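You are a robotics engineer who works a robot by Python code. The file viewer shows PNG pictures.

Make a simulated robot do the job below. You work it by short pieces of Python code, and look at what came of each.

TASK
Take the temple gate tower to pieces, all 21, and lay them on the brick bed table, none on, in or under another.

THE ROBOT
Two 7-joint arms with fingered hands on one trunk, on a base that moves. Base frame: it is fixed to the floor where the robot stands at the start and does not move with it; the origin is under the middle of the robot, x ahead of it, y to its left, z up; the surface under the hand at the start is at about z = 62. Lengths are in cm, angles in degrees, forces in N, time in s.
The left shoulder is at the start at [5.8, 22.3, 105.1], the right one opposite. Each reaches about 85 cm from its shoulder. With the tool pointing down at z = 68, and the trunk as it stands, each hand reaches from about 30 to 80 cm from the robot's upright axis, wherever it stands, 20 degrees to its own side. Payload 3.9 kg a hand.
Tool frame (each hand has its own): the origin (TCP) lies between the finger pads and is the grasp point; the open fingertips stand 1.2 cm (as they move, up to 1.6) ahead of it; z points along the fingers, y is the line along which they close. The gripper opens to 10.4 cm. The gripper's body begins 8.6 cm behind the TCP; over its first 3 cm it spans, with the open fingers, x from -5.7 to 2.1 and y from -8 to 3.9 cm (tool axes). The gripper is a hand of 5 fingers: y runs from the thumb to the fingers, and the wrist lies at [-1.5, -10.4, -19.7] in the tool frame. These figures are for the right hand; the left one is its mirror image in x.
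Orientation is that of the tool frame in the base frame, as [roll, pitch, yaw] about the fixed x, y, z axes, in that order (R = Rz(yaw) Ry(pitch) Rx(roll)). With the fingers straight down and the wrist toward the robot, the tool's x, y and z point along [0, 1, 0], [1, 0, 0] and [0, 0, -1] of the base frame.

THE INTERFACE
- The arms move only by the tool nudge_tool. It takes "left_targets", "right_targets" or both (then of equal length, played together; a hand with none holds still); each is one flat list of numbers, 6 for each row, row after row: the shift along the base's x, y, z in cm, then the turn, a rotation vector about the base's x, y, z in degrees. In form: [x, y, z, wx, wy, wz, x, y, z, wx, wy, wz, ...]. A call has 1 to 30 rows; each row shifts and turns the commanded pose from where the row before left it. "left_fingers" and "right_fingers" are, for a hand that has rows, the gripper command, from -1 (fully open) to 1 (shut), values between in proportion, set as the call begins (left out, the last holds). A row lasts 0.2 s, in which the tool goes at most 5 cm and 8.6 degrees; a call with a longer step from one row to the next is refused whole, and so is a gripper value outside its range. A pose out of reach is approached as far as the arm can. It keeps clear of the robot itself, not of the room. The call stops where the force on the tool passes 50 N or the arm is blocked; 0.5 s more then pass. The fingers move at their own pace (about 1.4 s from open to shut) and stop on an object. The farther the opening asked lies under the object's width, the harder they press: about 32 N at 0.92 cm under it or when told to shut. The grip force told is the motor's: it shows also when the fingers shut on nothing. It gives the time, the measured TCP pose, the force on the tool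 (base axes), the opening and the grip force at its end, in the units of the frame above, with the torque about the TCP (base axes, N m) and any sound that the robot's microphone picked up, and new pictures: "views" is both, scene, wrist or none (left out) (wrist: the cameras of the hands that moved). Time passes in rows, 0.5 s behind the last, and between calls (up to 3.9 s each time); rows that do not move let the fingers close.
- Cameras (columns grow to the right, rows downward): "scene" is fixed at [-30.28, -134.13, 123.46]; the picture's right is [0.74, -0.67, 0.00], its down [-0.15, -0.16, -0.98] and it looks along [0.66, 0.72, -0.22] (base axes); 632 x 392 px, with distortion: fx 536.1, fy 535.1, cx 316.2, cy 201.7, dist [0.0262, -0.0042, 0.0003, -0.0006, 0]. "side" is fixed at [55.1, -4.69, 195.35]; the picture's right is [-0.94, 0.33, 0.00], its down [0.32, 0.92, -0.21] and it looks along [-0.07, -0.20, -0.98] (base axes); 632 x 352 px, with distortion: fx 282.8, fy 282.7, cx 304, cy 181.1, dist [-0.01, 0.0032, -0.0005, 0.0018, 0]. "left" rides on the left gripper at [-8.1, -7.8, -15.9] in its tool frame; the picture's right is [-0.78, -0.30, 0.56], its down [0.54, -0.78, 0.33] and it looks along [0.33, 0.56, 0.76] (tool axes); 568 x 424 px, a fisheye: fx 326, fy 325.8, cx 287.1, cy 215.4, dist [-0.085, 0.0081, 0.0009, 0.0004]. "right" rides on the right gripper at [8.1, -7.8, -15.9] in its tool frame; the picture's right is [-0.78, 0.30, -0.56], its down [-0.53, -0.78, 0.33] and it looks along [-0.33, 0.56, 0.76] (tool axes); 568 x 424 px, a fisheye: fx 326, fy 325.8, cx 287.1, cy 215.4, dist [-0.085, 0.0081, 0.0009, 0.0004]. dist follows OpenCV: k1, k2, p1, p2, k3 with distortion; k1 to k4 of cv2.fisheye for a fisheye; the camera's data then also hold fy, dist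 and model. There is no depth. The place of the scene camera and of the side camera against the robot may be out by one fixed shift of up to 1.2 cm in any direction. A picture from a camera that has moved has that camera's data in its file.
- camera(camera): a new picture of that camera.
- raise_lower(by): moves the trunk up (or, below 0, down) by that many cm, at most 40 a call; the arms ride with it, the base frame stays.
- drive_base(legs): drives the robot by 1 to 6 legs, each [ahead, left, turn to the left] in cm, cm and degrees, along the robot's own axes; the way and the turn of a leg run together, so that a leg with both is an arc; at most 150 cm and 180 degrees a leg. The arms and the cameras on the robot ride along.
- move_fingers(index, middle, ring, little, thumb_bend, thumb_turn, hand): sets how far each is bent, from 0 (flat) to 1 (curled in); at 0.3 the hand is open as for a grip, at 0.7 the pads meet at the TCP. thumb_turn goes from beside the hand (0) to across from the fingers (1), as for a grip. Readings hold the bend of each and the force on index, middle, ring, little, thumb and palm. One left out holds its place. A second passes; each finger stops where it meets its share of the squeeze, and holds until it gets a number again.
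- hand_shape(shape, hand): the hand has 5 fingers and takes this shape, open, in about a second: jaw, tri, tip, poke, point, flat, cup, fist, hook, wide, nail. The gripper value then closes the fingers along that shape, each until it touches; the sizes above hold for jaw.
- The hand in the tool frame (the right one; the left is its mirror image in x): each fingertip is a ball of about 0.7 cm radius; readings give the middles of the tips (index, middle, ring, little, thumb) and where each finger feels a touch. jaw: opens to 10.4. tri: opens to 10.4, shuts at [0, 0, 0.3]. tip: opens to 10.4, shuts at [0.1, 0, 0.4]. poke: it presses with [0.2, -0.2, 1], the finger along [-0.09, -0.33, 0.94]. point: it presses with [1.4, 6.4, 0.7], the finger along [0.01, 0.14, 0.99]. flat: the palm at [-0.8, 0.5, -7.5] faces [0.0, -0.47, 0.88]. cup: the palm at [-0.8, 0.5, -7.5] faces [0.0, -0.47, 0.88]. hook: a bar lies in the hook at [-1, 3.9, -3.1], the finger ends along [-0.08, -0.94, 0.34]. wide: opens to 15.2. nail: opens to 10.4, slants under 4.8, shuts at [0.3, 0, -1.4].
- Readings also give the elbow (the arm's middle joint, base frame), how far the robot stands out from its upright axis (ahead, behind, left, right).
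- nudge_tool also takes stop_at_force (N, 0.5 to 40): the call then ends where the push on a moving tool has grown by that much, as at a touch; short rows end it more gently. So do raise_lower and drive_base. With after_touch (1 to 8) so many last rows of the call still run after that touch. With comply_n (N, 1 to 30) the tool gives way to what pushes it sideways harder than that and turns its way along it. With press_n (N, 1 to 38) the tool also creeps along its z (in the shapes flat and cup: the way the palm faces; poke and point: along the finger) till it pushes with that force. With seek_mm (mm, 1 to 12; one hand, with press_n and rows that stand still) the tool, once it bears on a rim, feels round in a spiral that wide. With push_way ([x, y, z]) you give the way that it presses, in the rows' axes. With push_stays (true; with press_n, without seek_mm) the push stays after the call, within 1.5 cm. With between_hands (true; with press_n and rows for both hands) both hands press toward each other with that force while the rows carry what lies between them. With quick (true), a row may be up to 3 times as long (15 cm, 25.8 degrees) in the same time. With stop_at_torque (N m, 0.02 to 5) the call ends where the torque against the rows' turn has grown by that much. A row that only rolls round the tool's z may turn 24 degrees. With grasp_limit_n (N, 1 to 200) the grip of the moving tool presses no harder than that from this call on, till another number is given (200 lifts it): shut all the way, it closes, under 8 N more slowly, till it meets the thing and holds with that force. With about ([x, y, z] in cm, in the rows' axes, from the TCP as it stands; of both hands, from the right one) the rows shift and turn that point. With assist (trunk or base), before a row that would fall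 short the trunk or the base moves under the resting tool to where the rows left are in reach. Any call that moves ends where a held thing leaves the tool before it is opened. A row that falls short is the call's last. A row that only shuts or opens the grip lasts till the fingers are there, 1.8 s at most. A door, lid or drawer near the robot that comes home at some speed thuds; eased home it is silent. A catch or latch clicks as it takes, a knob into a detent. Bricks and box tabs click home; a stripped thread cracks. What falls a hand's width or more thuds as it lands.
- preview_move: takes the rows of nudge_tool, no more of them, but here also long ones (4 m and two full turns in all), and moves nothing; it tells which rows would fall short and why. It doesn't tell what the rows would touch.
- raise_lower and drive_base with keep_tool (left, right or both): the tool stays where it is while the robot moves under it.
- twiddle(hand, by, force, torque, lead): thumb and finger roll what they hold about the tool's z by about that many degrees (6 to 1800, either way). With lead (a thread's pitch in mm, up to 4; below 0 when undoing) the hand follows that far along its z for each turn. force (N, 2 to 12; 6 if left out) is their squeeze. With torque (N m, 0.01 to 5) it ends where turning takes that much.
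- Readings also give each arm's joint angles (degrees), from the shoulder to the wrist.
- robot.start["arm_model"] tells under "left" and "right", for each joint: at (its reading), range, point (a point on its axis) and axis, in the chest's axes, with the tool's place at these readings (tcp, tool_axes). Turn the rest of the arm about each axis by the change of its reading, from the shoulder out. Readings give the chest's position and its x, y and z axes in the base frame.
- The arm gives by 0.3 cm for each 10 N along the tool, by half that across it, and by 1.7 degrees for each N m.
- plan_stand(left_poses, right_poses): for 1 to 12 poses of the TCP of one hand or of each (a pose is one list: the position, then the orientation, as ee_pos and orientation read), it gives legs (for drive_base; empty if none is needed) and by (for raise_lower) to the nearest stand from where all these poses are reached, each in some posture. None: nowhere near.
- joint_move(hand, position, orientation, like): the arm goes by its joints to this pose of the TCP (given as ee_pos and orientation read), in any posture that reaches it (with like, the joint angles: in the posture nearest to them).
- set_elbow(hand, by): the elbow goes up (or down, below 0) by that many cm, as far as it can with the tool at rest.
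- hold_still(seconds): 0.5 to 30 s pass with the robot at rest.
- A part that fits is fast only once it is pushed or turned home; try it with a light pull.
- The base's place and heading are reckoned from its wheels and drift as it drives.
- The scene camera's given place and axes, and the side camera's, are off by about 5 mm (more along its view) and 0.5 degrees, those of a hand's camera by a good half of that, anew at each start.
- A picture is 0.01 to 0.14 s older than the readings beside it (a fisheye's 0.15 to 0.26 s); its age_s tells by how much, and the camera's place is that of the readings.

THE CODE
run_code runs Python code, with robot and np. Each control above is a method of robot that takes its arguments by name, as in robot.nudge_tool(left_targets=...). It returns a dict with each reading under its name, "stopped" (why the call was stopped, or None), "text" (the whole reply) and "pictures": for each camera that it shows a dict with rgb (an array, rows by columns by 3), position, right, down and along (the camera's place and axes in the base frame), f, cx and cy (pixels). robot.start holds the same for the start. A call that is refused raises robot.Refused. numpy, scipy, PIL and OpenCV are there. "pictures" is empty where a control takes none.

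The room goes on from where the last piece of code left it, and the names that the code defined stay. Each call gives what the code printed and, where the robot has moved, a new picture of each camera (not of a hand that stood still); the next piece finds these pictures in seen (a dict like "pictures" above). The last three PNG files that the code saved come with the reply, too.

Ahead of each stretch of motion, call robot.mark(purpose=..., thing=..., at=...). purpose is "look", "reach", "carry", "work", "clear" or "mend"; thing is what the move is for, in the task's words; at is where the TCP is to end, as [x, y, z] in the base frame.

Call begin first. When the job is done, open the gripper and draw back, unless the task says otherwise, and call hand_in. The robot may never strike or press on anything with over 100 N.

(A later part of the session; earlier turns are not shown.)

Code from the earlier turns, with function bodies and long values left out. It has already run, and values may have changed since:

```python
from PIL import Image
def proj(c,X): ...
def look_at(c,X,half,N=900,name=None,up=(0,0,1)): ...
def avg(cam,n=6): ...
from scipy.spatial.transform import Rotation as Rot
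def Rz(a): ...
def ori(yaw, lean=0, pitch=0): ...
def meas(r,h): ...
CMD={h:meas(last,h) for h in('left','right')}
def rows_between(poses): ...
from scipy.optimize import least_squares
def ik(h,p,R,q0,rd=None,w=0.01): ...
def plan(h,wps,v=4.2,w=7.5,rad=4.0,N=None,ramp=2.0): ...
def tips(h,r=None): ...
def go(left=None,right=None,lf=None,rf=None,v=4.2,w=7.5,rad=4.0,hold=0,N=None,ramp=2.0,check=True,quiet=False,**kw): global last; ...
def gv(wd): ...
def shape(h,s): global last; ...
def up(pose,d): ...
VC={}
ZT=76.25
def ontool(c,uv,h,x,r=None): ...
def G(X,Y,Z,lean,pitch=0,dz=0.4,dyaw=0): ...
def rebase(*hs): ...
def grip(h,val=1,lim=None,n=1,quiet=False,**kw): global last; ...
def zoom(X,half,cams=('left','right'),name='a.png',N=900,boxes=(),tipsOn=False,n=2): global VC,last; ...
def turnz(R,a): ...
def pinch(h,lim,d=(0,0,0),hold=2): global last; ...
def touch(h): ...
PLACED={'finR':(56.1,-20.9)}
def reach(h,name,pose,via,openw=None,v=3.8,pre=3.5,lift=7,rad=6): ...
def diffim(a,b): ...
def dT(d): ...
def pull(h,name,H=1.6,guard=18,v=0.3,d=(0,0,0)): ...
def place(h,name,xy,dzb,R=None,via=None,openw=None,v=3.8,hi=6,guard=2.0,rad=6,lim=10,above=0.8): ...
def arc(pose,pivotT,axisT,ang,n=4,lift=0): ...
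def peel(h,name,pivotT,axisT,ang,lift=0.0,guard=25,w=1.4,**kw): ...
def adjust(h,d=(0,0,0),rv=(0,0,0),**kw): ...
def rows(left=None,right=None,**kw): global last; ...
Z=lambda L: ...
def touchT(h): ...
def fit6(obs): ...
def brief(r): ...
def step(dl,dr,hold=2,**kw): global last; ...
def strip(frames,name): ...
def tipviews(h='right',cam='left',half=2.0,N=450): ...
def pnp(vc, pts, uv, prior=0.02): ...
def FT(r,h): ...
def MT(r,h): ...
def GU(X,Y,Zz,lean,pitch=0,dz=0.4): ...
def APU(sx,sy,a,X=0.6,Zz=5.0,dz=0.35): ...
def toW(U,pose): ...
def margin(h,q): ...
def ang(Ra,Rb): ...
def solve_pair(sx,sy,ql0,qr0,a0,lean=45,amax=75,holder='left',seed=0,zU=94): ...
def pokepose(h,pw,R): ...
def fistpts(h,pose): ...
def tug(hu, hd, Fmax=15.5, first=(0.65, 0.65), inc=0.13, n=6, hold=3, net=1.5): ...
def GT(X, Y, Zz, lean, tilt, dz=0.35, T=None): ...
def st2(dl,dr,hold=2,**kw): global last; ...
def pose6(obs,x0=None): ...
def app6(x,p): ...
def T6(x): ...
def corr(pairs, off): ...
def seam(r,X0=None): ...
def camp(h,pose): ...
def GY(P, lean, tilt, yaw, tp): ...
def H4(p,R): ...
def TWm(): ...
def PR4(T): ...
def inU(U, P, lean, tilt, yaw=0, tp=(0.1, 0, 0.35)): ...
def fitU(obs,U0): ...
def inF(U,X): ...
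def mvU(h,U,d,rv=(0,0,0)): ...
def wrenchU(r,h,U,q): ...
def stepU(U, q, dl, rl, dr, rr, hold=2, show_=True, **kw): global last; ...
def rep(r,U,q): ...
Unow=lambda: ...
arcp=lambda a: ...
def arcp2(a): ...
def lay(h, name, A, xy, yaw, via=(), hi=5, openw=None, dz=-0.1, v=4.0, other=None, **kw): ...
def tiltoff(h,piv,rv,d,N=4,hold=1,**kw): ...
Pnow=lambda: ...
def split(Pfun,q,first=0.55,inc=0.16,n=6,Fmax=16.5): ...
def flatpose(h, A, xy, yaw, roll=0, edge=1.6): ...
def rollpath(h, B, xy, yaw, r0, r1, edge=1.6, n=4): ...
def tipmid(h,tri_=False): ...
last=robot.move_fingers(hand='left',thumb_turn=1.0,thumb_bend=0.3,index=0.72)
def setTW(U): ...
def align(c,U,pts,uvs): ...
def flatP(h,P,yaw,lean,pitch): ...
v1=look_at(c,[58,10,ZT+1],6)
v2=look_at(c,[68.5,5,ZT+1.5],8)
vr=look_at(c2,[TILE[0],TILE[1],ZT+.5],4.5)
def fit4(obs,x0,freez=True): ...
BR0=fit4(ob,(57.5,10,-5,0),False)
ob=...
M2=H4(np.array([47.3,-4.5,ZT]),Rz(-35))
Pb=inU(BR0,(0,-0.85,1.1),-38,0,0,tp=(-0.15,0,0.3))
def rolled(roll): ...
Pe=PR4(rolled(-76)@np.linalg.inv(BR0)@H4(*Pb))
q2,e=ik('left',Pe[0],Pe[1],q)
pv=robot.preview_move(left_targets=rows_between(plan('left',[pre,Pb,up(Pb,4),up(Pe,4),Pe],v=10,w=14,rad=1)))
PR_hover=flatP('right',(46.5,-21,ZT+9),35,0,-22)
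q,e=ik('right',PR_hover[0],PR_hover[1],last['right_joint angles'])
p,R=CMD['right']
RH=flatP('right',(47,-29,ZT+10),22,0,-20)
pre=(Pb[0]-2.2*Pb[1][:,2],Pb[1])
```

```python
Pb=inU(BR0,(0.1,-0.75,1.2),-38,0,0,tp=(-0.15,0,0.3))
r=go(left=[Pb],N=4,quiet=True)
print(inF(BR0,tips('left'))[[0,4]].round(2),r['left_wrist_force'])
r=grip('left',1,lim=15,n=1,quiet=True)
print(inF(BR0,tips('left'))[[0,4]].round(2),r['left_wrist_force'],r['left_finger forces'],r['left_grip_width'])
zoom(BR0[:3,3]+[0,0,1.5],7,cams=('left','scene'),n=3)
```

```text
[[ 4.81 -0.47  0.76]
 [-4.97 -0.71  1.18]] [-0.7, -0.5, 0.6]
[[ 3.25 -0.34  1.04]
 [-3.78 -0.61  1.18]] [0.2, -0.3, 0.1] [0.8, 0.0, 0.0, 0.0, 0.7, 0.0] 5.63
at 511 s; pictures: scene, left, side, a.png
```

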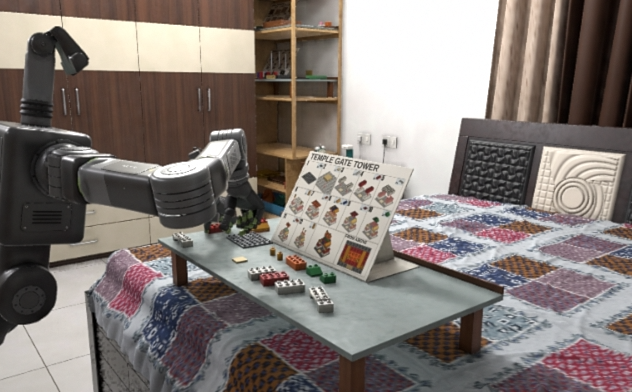

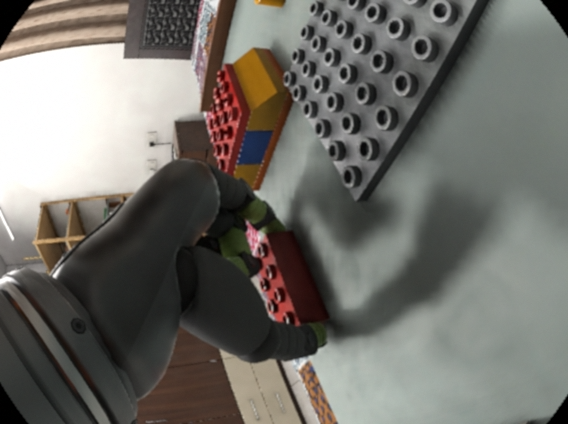

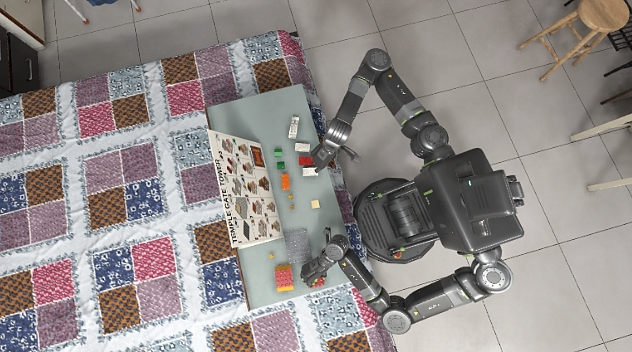

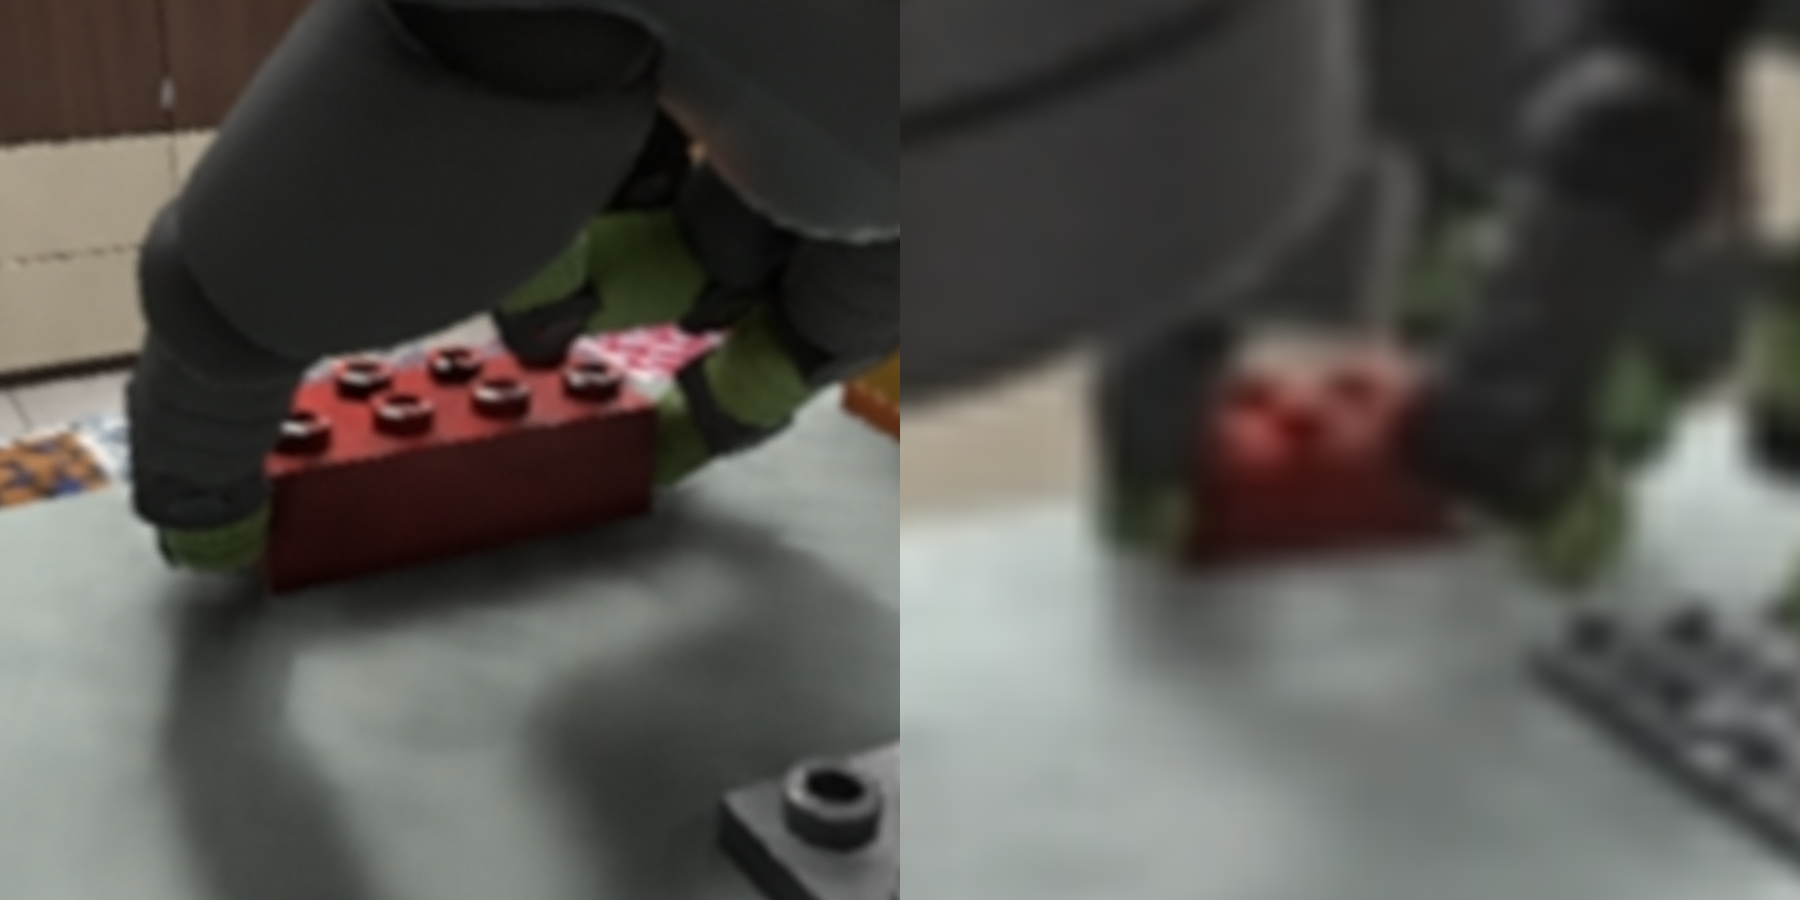

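```python
r=grip('left',1,lim=15,n=2,quiet=True); print(r['left_finger forces'],r['left_grip_width'],inF(BR0,tips('left'))[[0,4]].round(2))
if r['left_finger forces'][0]>3:
    G_=np.linalg.inv(BR0)@H4(*meas(last,'left'))
    Pe=PR4(rolled(-77)@G_); pl,Rl=CMD['left']
    mid=PR4(H4(np.array([53.5,4,ZT+4.5]),Rz(-20)@Rot.from_rotvec([-35,0,0],degrees=True).as_matrix())@G_)
    robot.mark(purpose='carry',thing='left red brick (as a support)',at=Pe[0].tolist())
    r=go(left=[(pl+[0,0,3],Rl),mid,up(Pe,3.0),up(Pe,0.7)],rad=2.5,v=3.5,ramp=2.5)
    zoom(M2[:3,3]+M2[:3,1]*3.3+[0,0,1.5],7,cams=('left','scene'),n=3)
```

```text
[15.3, 0.0, 0.0, 0.0, 15.3, 0.0] 4.93 [[ 2.99 -0.54  1.  ]
 [-3.61 -0.64  1.21]]
L p [48.96 -2.09 79.68] T [-10.39   0.27   3.43] err [-0.15 -0.19  0.1 ] [ 0.4  1.1 -1.1] F [0.2, -0.9, -0.9] M [0.02, 0.03, -0.02] w 4.93 g 14.8 ff [15.5, 0.0, 0.1, 0.0, 15.5, 0.0]
at 516 s; pictures: scene, left, side, a.png
```

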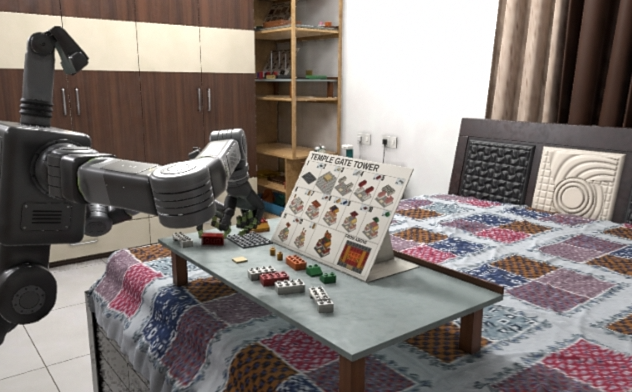

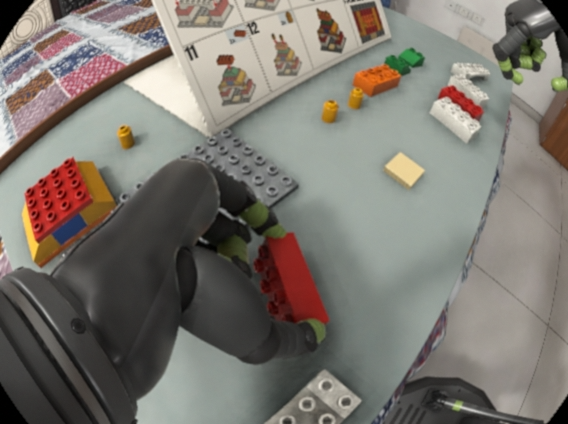

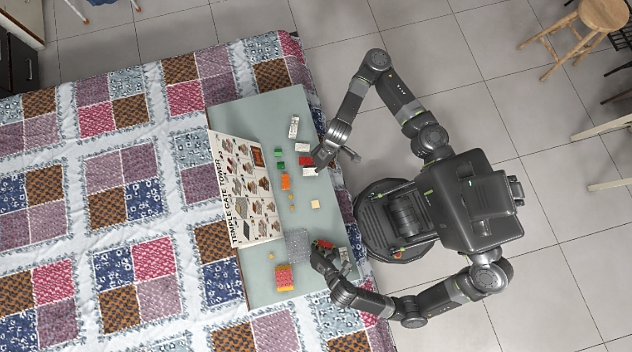

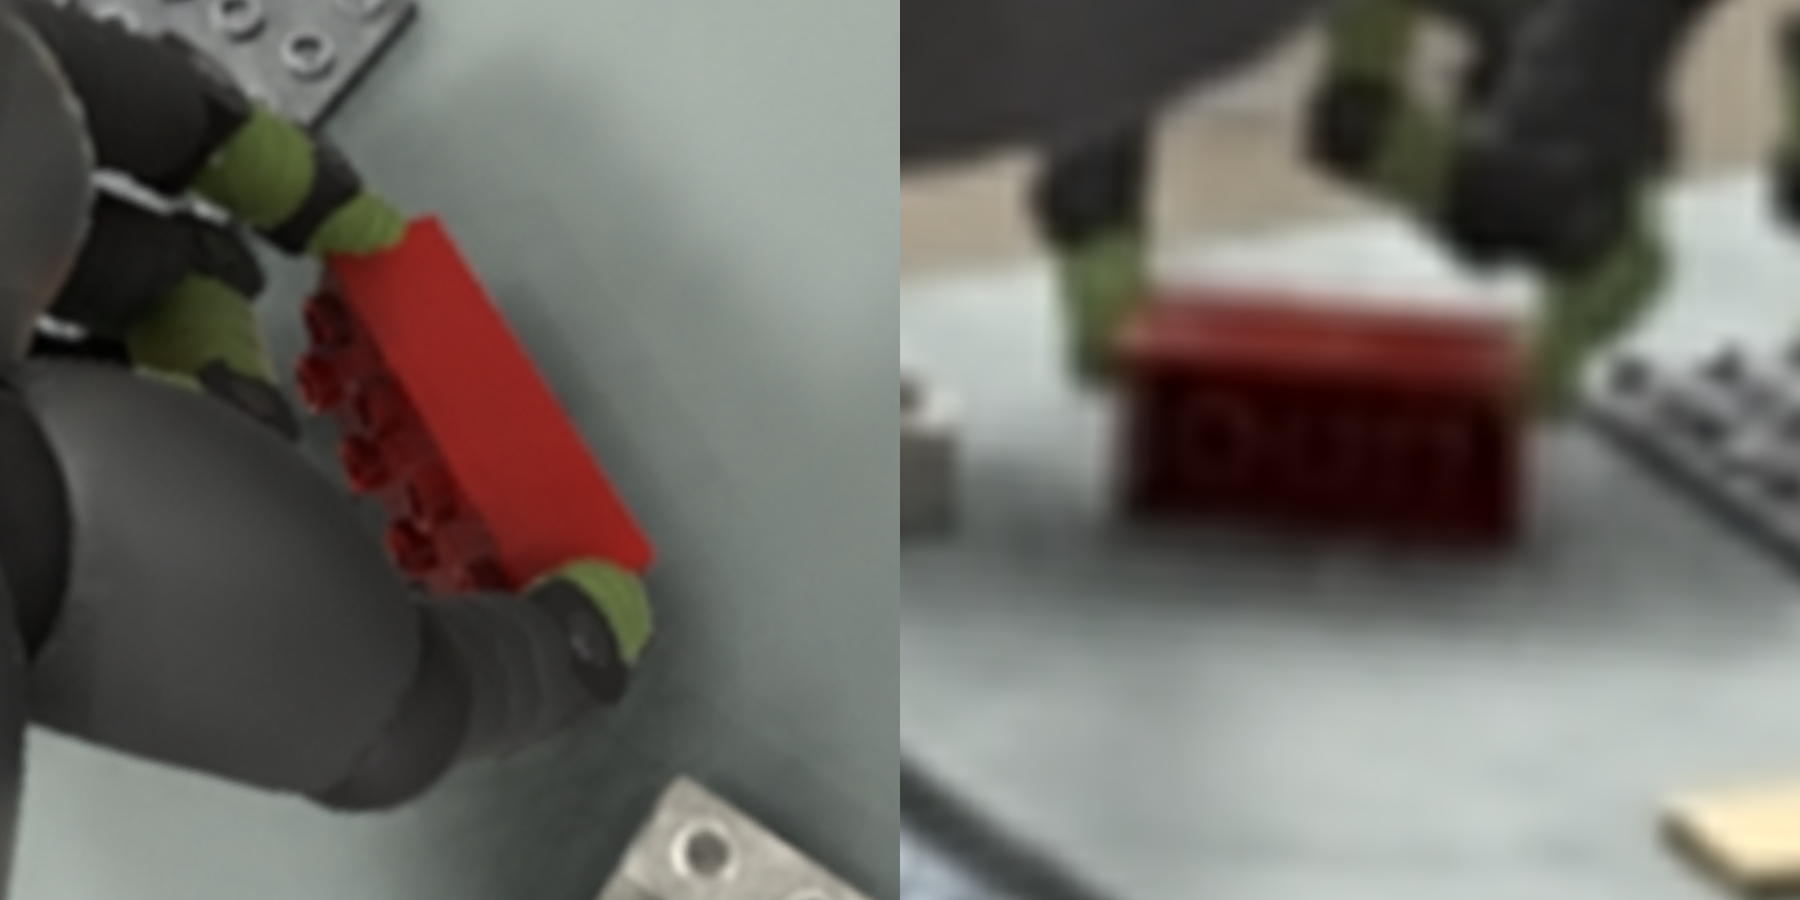

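```python
pl,Rl=CMD['left']
r=go(left=[(pl+[0,0,-1.3],Rl)],v=0.3,ramp=0.5,stop_at_force=2,quiet=True,check=False)
print(r['left_ee_pos'],Pe[0])
robot.mark(purpose='clear',thing='left red brick (as a support)',at=(CMD['left'][0]+[0,0,5]).tolist())
grip('left',gv(8.3),quiet=True)
zoom(M2[:3,3]+M2[:3,1]*3.3+[0,0,1.5],7,cams=('left','scene'),n=3)
```

```text
STOPPED: stopped in row 3 (left hand): the force on the tool changed by as much as was asked; the commanded pose now lies on the row's line, as far along as the tool got
L p [48.91 -1.98 79.51] T [-10.47   0.37   3.26] err [0. 0. 0.] [0. 0. 0.] F [0.3, -0.1, 0.6] M [-0.02, -0.01, -0.01] w 4.9 g 15.5 ff [15.8, 0.0, 0.1, 0.1, 15.6, 0.0]
[48.91, -1.98, 79.51] [49.11 -1.9  78.88]
at 518 s; pictures: scene, left, side, a.png
```

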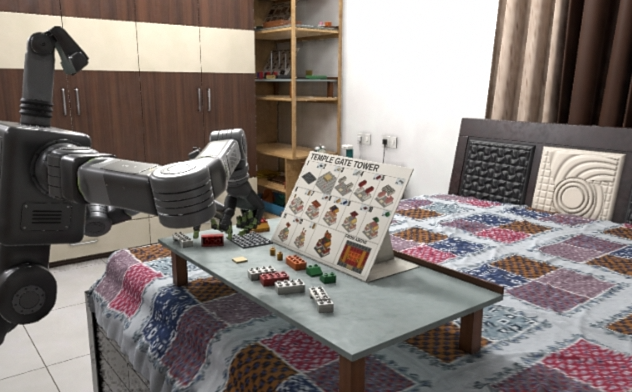

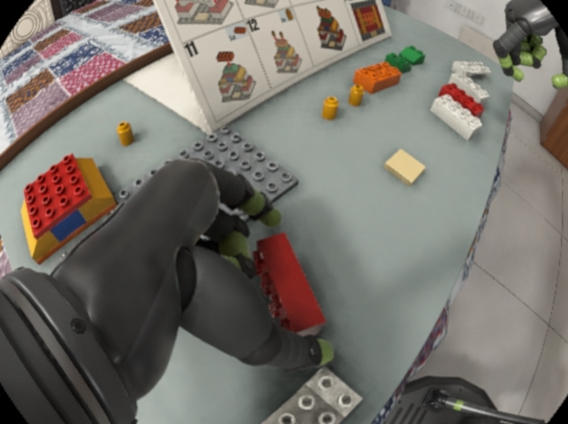

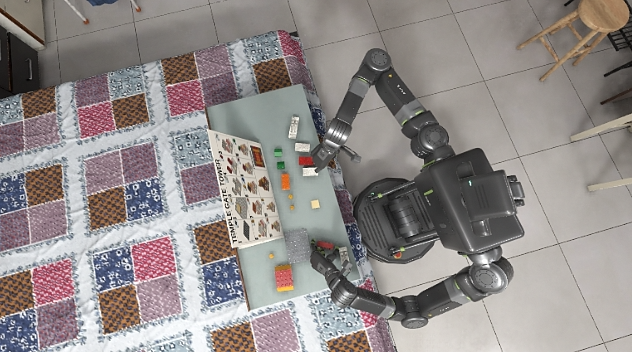

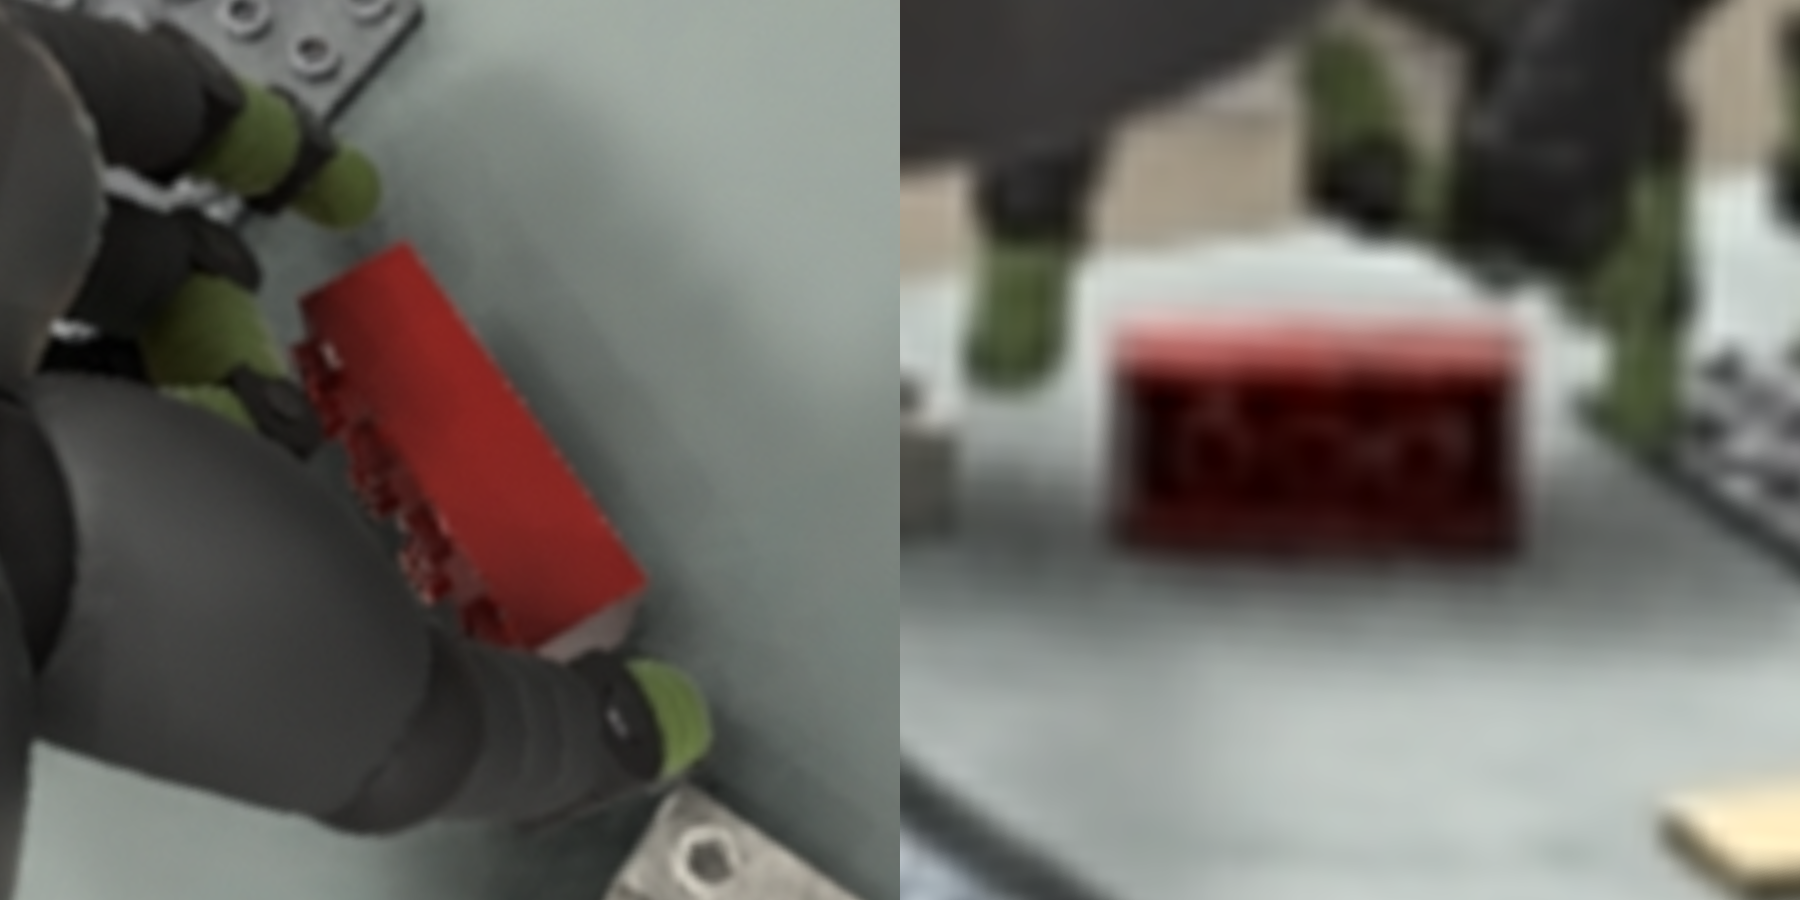

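```python
PLACED['left red']=(49.2,-1.8)
pl,Rl=CMD['left']
RF=H4(np.array([68.95,4.8,ZT]),Rz(-11.5))
Pr=inU(RF,(0,0,2.1),3,0,0,tp=(-0.15,0,0.3))
robot.mark(purpose='reach',thing='roof',at=Pr[0].tolist())
r=go(left=[(pl+[0,0,5.5],Rl),up(Pr,7),up(Pr,2.8)],rad=3,v=4)
zoom(RF[:3,3]+[0,0,2],8,cams=('left',),n=3)
print(inF(RF,tips('left'))[[0,4]].round(2))
```

```text
L p [68.93  5.18 81.39] T [ 7.69 11.43  5.14] err [-0.05  0.22 -0.05] [ 0.2  0.5 -0.1] F [0.7, 0.2, 0.3] M [0.01, -0.01, 0.01] w 8.38 g 0.1 ff [0.1, 0.1, 0.0, 0.0, 0.0, 0.0]
[[ 4.69  0.4   4.61]
 [-5.07  0.33  4.88]]
at 521 s; pictures: scene, left, side, a.png
```

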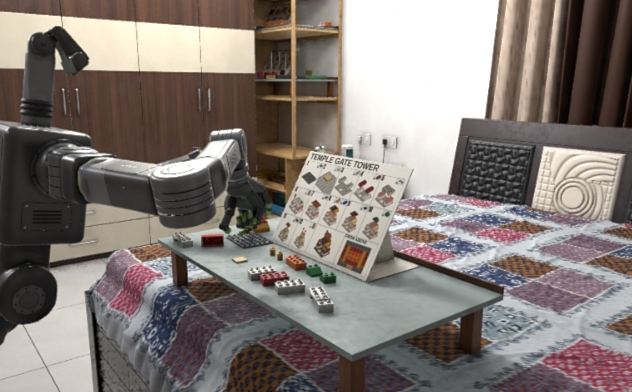

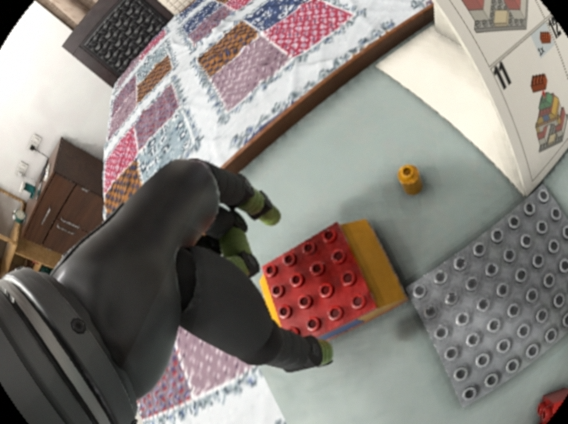

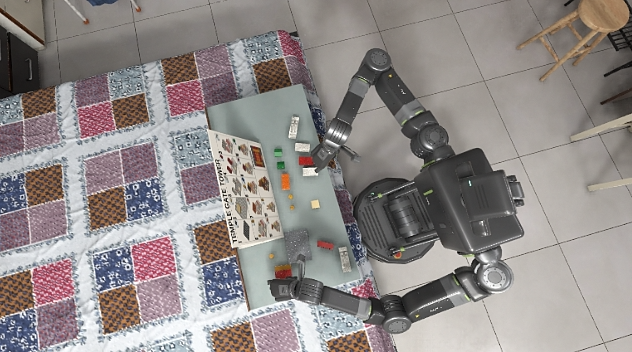

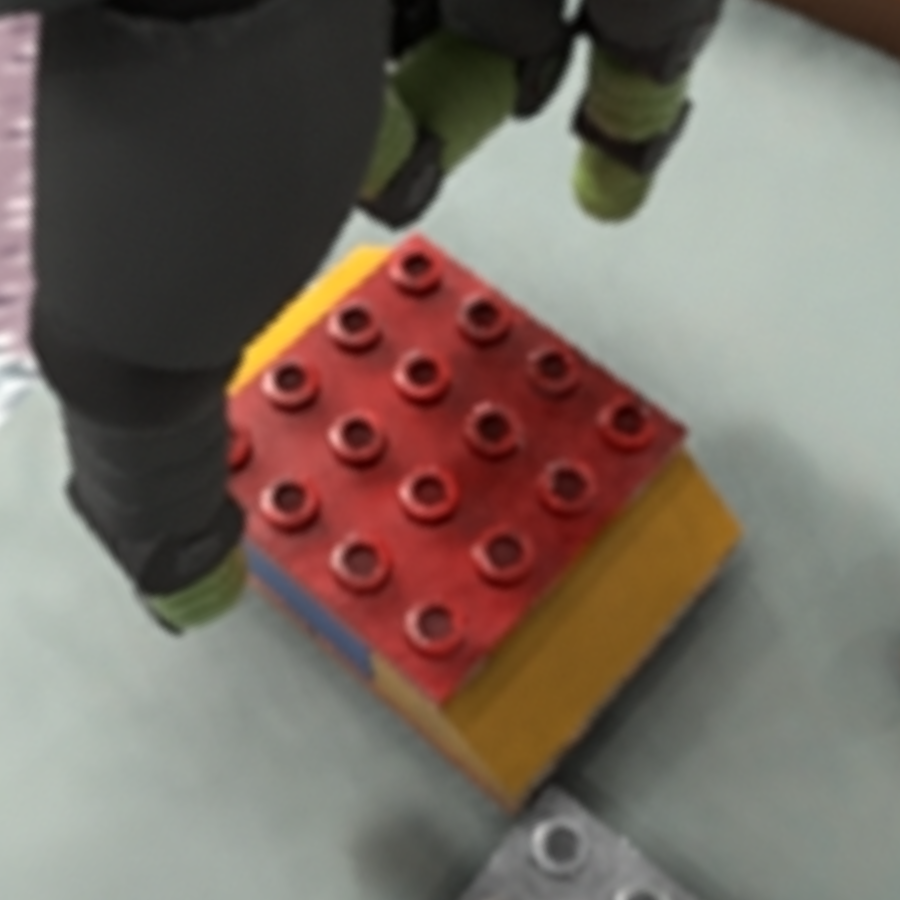

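```python
L=VC['left']
st={(2.4,2.4):(415,266),(2.4,.8):(483,313),(2.4,-.8):(553,366),(2.4,-2.4):(628,419),(.8,2.4):(352,321),(.8,.8):(422,372),(.8,-.8):(493,426),(.8,-2.4):(568,484),(-.8,2.4):(289,377),(-.8,.8):(357,433),(-.8,-.8):(429,490),(-.8,-2.4):(504,551),(-2.4,.8):(288,497),(-2.4,-.8):(360,559),(-2.4,-2.4):(436,622)}
ob=[(L,(k[0],k[1],3.63),v) for k,v in st.items()]+[(L,(-3.2,-4.8,0),(514,813)),(L,(3.2,-4.8,1.0),(743,531))]
RF1=fit4(ob,(68.5,5,-10,0)); RF=fit4(ob,(68.5,5,-10,0),False)
RF=H4(np.r_[(RF[:2,3]+RF1[:2,3])/2,ZT],RF[:3,:3])
Pr=inU(RF,(0.2,-0.25,2.25),3,0,0,tp=(-0.15,0,0.3))
r=go(left=[Pr],N=4,quiet=True)
print(inF(RF,tips('left'))[[0,4]].round(2),r['left_wrist_force'])
r=grip('left',1,lim=18,n=1,quiet=True)
if r['left_finger forces'][0]<8: r=grip('left',1,lim=18,n=1,quiet=True)
print(inF(RF,tips('left'))[[0,4]].round(2),r['left_wrist_force'],r['left_finger forces'],r['left_grip_width'])
zoom(RF[:3,3]+[0,0,2],7,cams=('left',),n=3)
```

```text
fit [ 68.44   4.97 -10.83  -0.25] rms 1.5
  fit [ 68.32   4.91 -10.79   0.  ] rms 2.3
[[ 4.9   0.1   1.82]
 [-4.86  0.03  2.1 ]] [-0.5, -0.1, 0.0]
[[ 3.62  0.03  1.87]
 [-3.51 -0.02  2.08]] [0.7, -0.1, 1.1] [13.9, 0.0, 0.0, 0.1, 14.0, 0.0] 5.83
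at 524 s; pictures: scene, left, side, a.png
```

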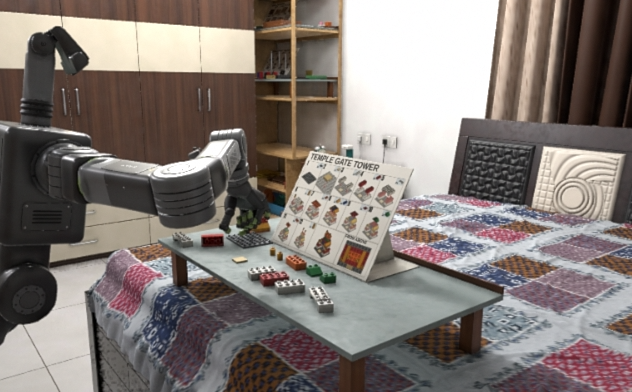

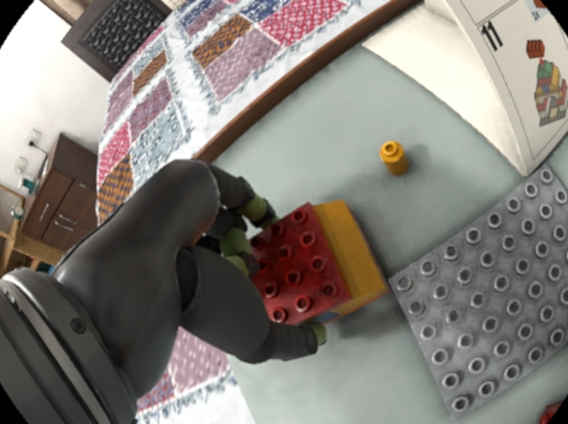

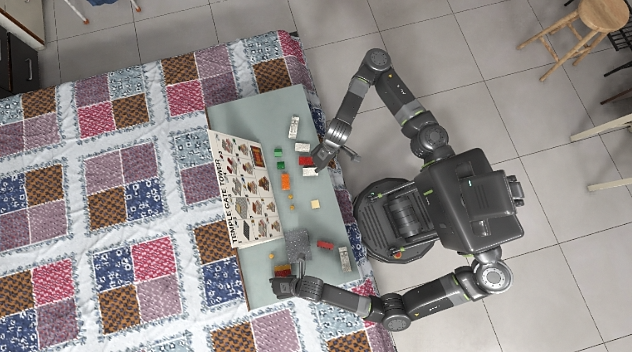

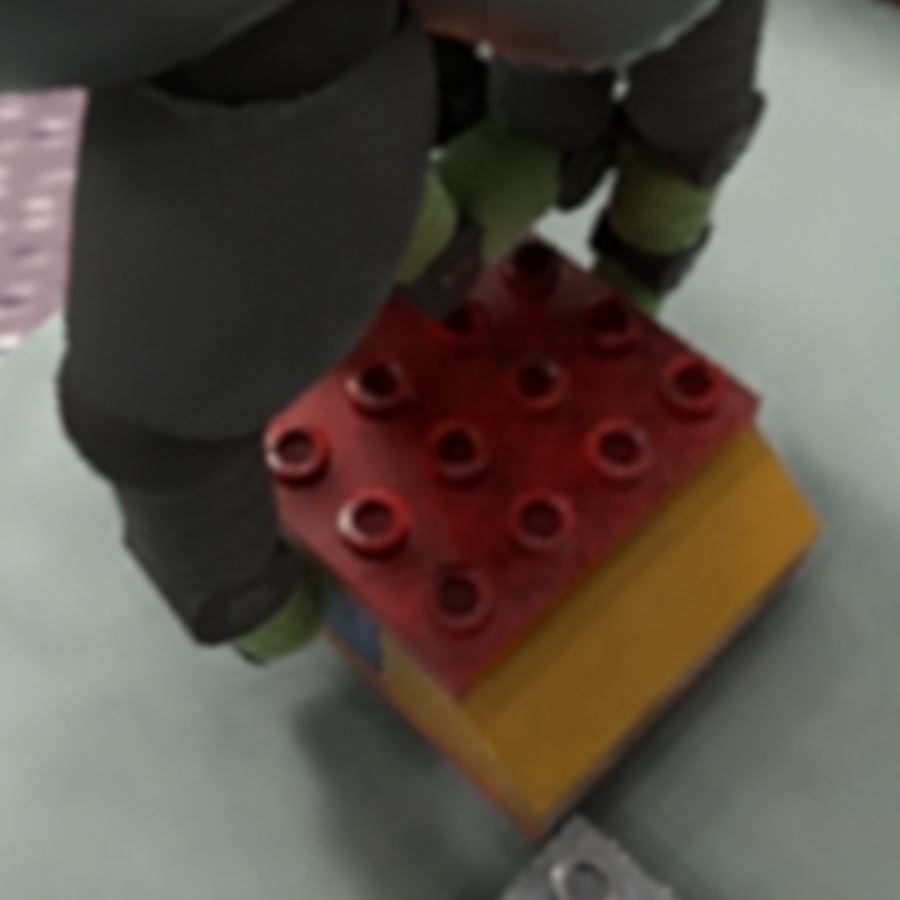

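```python
G_=np.linalg.inv(RF)@H4(*meas(last,'left'))
TLf=H4(np.array([47.05,-18.95,ZT]),Rz(-8.7))
R1=TLf@T6([0,1.9,0.64,0,0,0])
Pfin=PR4(R1@G_); Pobs=PR4(R1@T6([0,5.0,2.6,0,0,0])@G_)
q,e=ik('left',Pfin[0],Pfin[1],last['left_joint angles']); print(q.round(),e,camp('left',Pfin),camp('right',CMD['right']))
pl,Rl=CMD['left']
W=[(pl+[0,0,4],Rl),(np.array([52,-3,Pobs[0][2]+3.0]),Pobs[1]),Pobs]
pv=robot.preview_move(left_targets=rows_between(plan('left',W+[up(Pfin,0.8),Pfin],rad=2))); print(pv['text'][:300])
```

```text
[ 63. -11. -64.  88.  15. -98.  63.] 0.018401461138148372 [ 38.81 -23.01  95.64] [ 31.96 -25.15 105.66]
every row is in reach
left fingertips at the last pose, as now bent (base frame): [[51.0, -17.5, 78.8], [47.4, -15.8, 84.2], [47.3, -14.1, 85.0], [47.4, -13.0, 85.5], [43.9, -16.4, 79.1]]
at 524 s; pictures: scene, side
```

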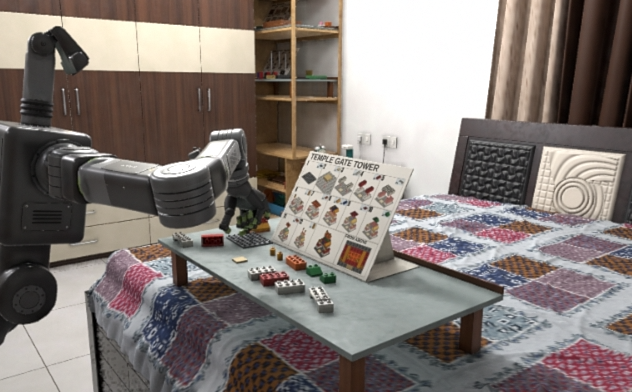

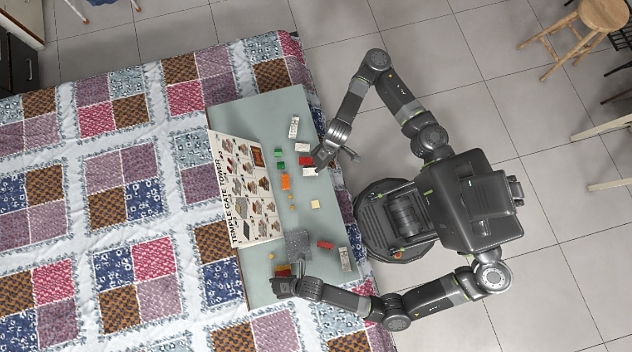

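```python
robot.mark(purpose='carry',thing='roof',at=Pfin[0].tolist())
r=go(left=W,rad=4,v=4,ramp=2.5)
Rnow=H4(*meas(last,'left'))@np.linalg.inv(G_)
c=avg('left',5); v1=look_at(c,Rnow[:3,3]+[0,0,2],6); v2=look_at(c,TLf[:3,3]+[0,0,.5],4)
Image.fromarray(np.hstack([v1['rgb'],v2['rgb']])).save('a.png')
c=avg('right',5); v3=look_at(c,Rnow[:3,3]+[0,0,2],6); v4=look_at(c,TLf[:3,3]+[0,0,.5],4)
Image.fromarray(np.hstack([v3['rgb'],v4['rgb']])).save('o.png')
```

```text
L p [ 48.21 -11.84  81.88] T [-9.15 -9.43  5.63] err [-0.01  0.23  0.02] [0.2 0.6 0.2] F [-0.4, 0.1, -0.4] M [-0.02, 0.01, 0.0] w 5.52 g 18.1 ff [17.7, 0.0, 0.1, 0.1, 17.8, 0.0]
at 526 s; pictures: scene, left, side, a.png, o.png
```

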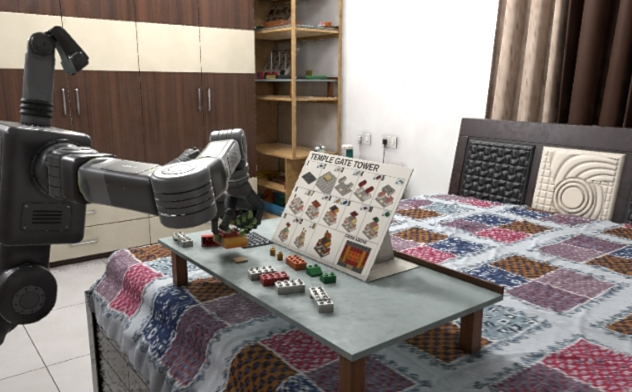

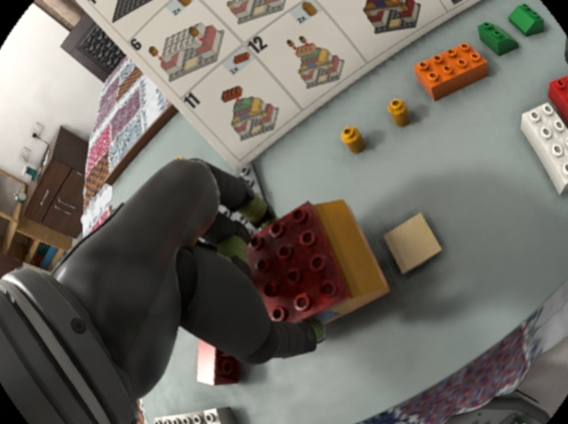

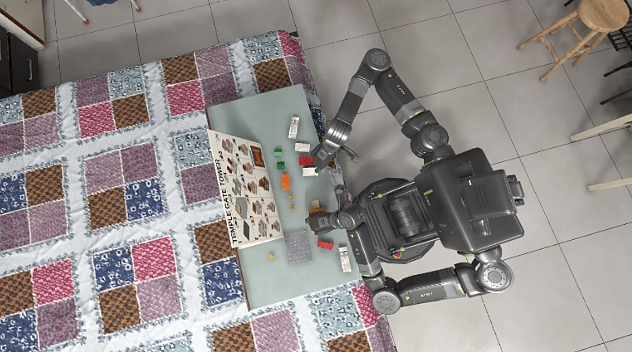

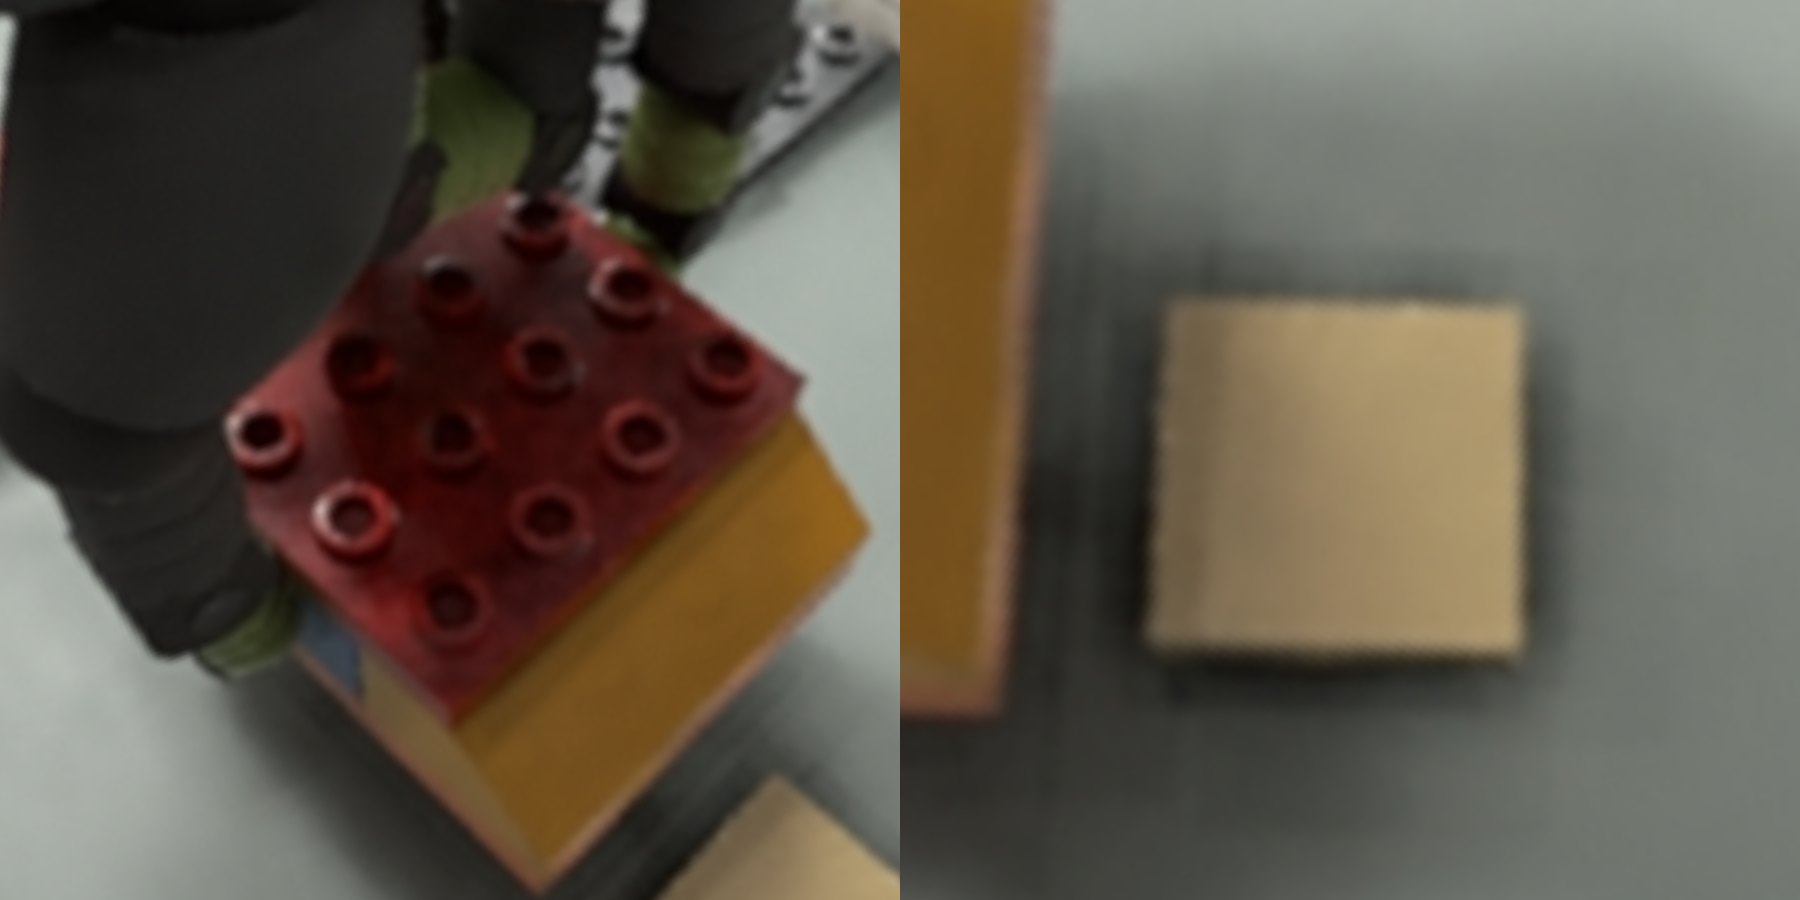

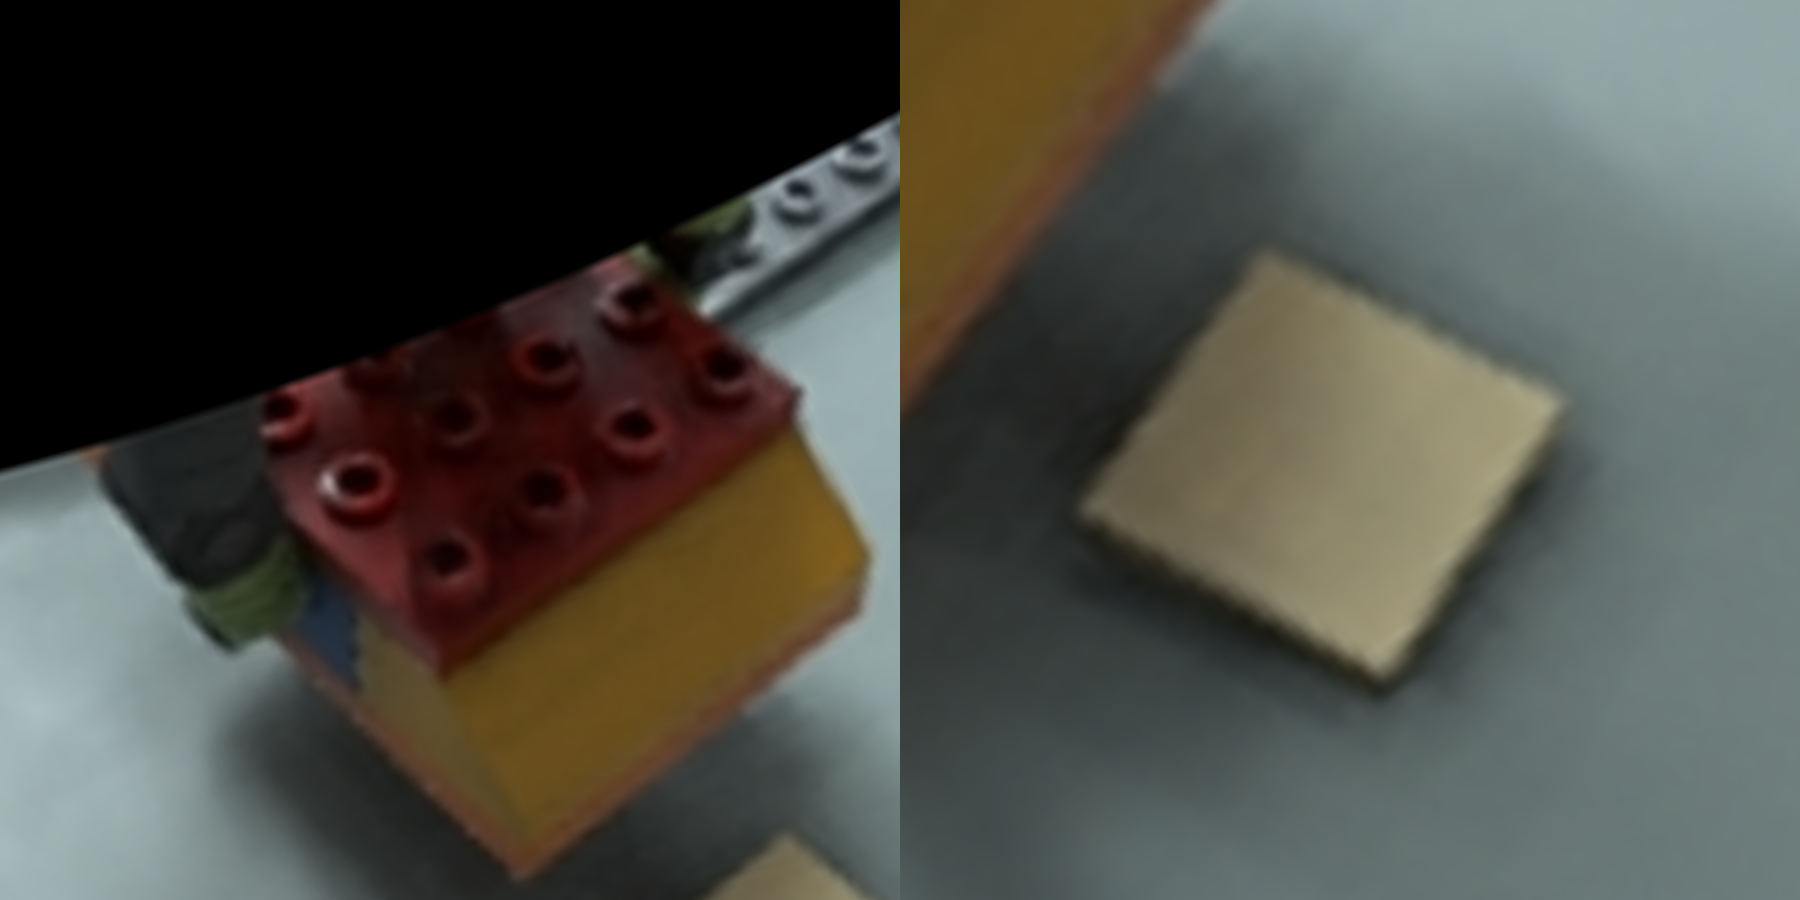

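```python
st={(2.4,.8):(536,217),(2.4,-.8):(627,285),(2.4,-2.4):(727,357),(.8,.8):(448,282),(.8,-.8):(542,356),(.8,-2.4):(641,434),(-.8,.8):(357,356),(-.8,-.8):(451,433),(-.8,-2.4):(550,516),(-2.4,.8):(262,432),(-2.4,-.8):(355,515),(-2.4,-2.4):(453,604)}
obL=[(v1,(k[0],k[1],3.63),v) for k,v in st.items()]+[(v1,(-3.2,-4.8,0),(541,893)),(v1,(3.2,-4.8,1.0),(870,525)),(v1,(3.2,-3.2,3.2),(804,376)),(v1,(-3.2,-3.2,2.56),(451,727))]
st={(2.4,-.8):(635,297),(2.4,-2.4):(727,365),(.8,-.8):(547,355),(.8,-2.4):(637,424),(-.8,-.8):(455,415),(-.8,-2.4):(545,490),(-2.4,.8):(281,412),(-2.4,-.8):(357,480),(-2.4,-2.4):(451,557)}
obR=[(v3,(k[0],k[1],3.63),v) for k,v in st.items()]+[(v3,(-3.2,-4.8,0),(522,880)),(v3,(3.2,-4.8,0),(863,607))]
RL=fitU(obL,Rnow); RR=fitU(obR,Rnow)
otL=[(v2,(1.6,1.6,.64),(266,302)),(v2,(1.6,-1.6,.64),(622,304)),(v2,(-1.6,-1.6,.64),(625,650)),(v2,(-1.6,1.6,.64),(246,645))]
otR=[(v4,(1.6,1.6,.64),(367,247)),(v4,(1.6,-1.6,.64),(670,402)),(v4,(-1.6,-1.6,.64),(485,682)),(v4,(-1.6,1.6,.64),(178,511))]
TLl=fit4(otL,(47,-19,-9,0)); TLl0=fit4(otL,(47,-19,-9,0),False); TLr=fit4(otR,(47,-19,-9,0)); TLr0=fit4(otR,(47,-19,-9,0),False)
for a,b in((RL,TLl),(RL,TLl0),(Rnow,TLl0),(RR,TLr),(RR,TLr0)):
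    X=np.linalg.inv(b)@a; print(X[:3,3].round(2),Rot.from_matrix(X[:3,:3]).as_euler('xyz',degrees=True).round(1))
```

```text
d [ 0.25  0.22  0.11  0.24 -0.96 -0.32] rms 2.5
  d [ 0.37  0.25 -0.12  0.97 -0.48 -0.31] rms 2.0
  fit [ 46.76 -18.83  -8.32   0.15] rms 1.9
  fit [ 46.81 -18.83  -8.32   0.  ] rms 2.2
  fit [ 46.89 -18.78  -9.35  -0.12] rms 1.7
  fit [ 46.83 -18.81  -9.35   0.  ] rms 1.9
[0.53 7.27 3.22] [ 0.3 -0.4 -0.5]
[0.48 7.27 3.37] [ 0.3 -0.4 -0.5]
[0.23 7.05 3.26] [ 0.1  0.6 -0.2]
[0.4  7.24 3.26] [1.1 0.1 0.5]
[0.45 7.28 3.14] [1.1 0.1 0.5]
at 526 s; pictures: none, as the robot has not moved
```

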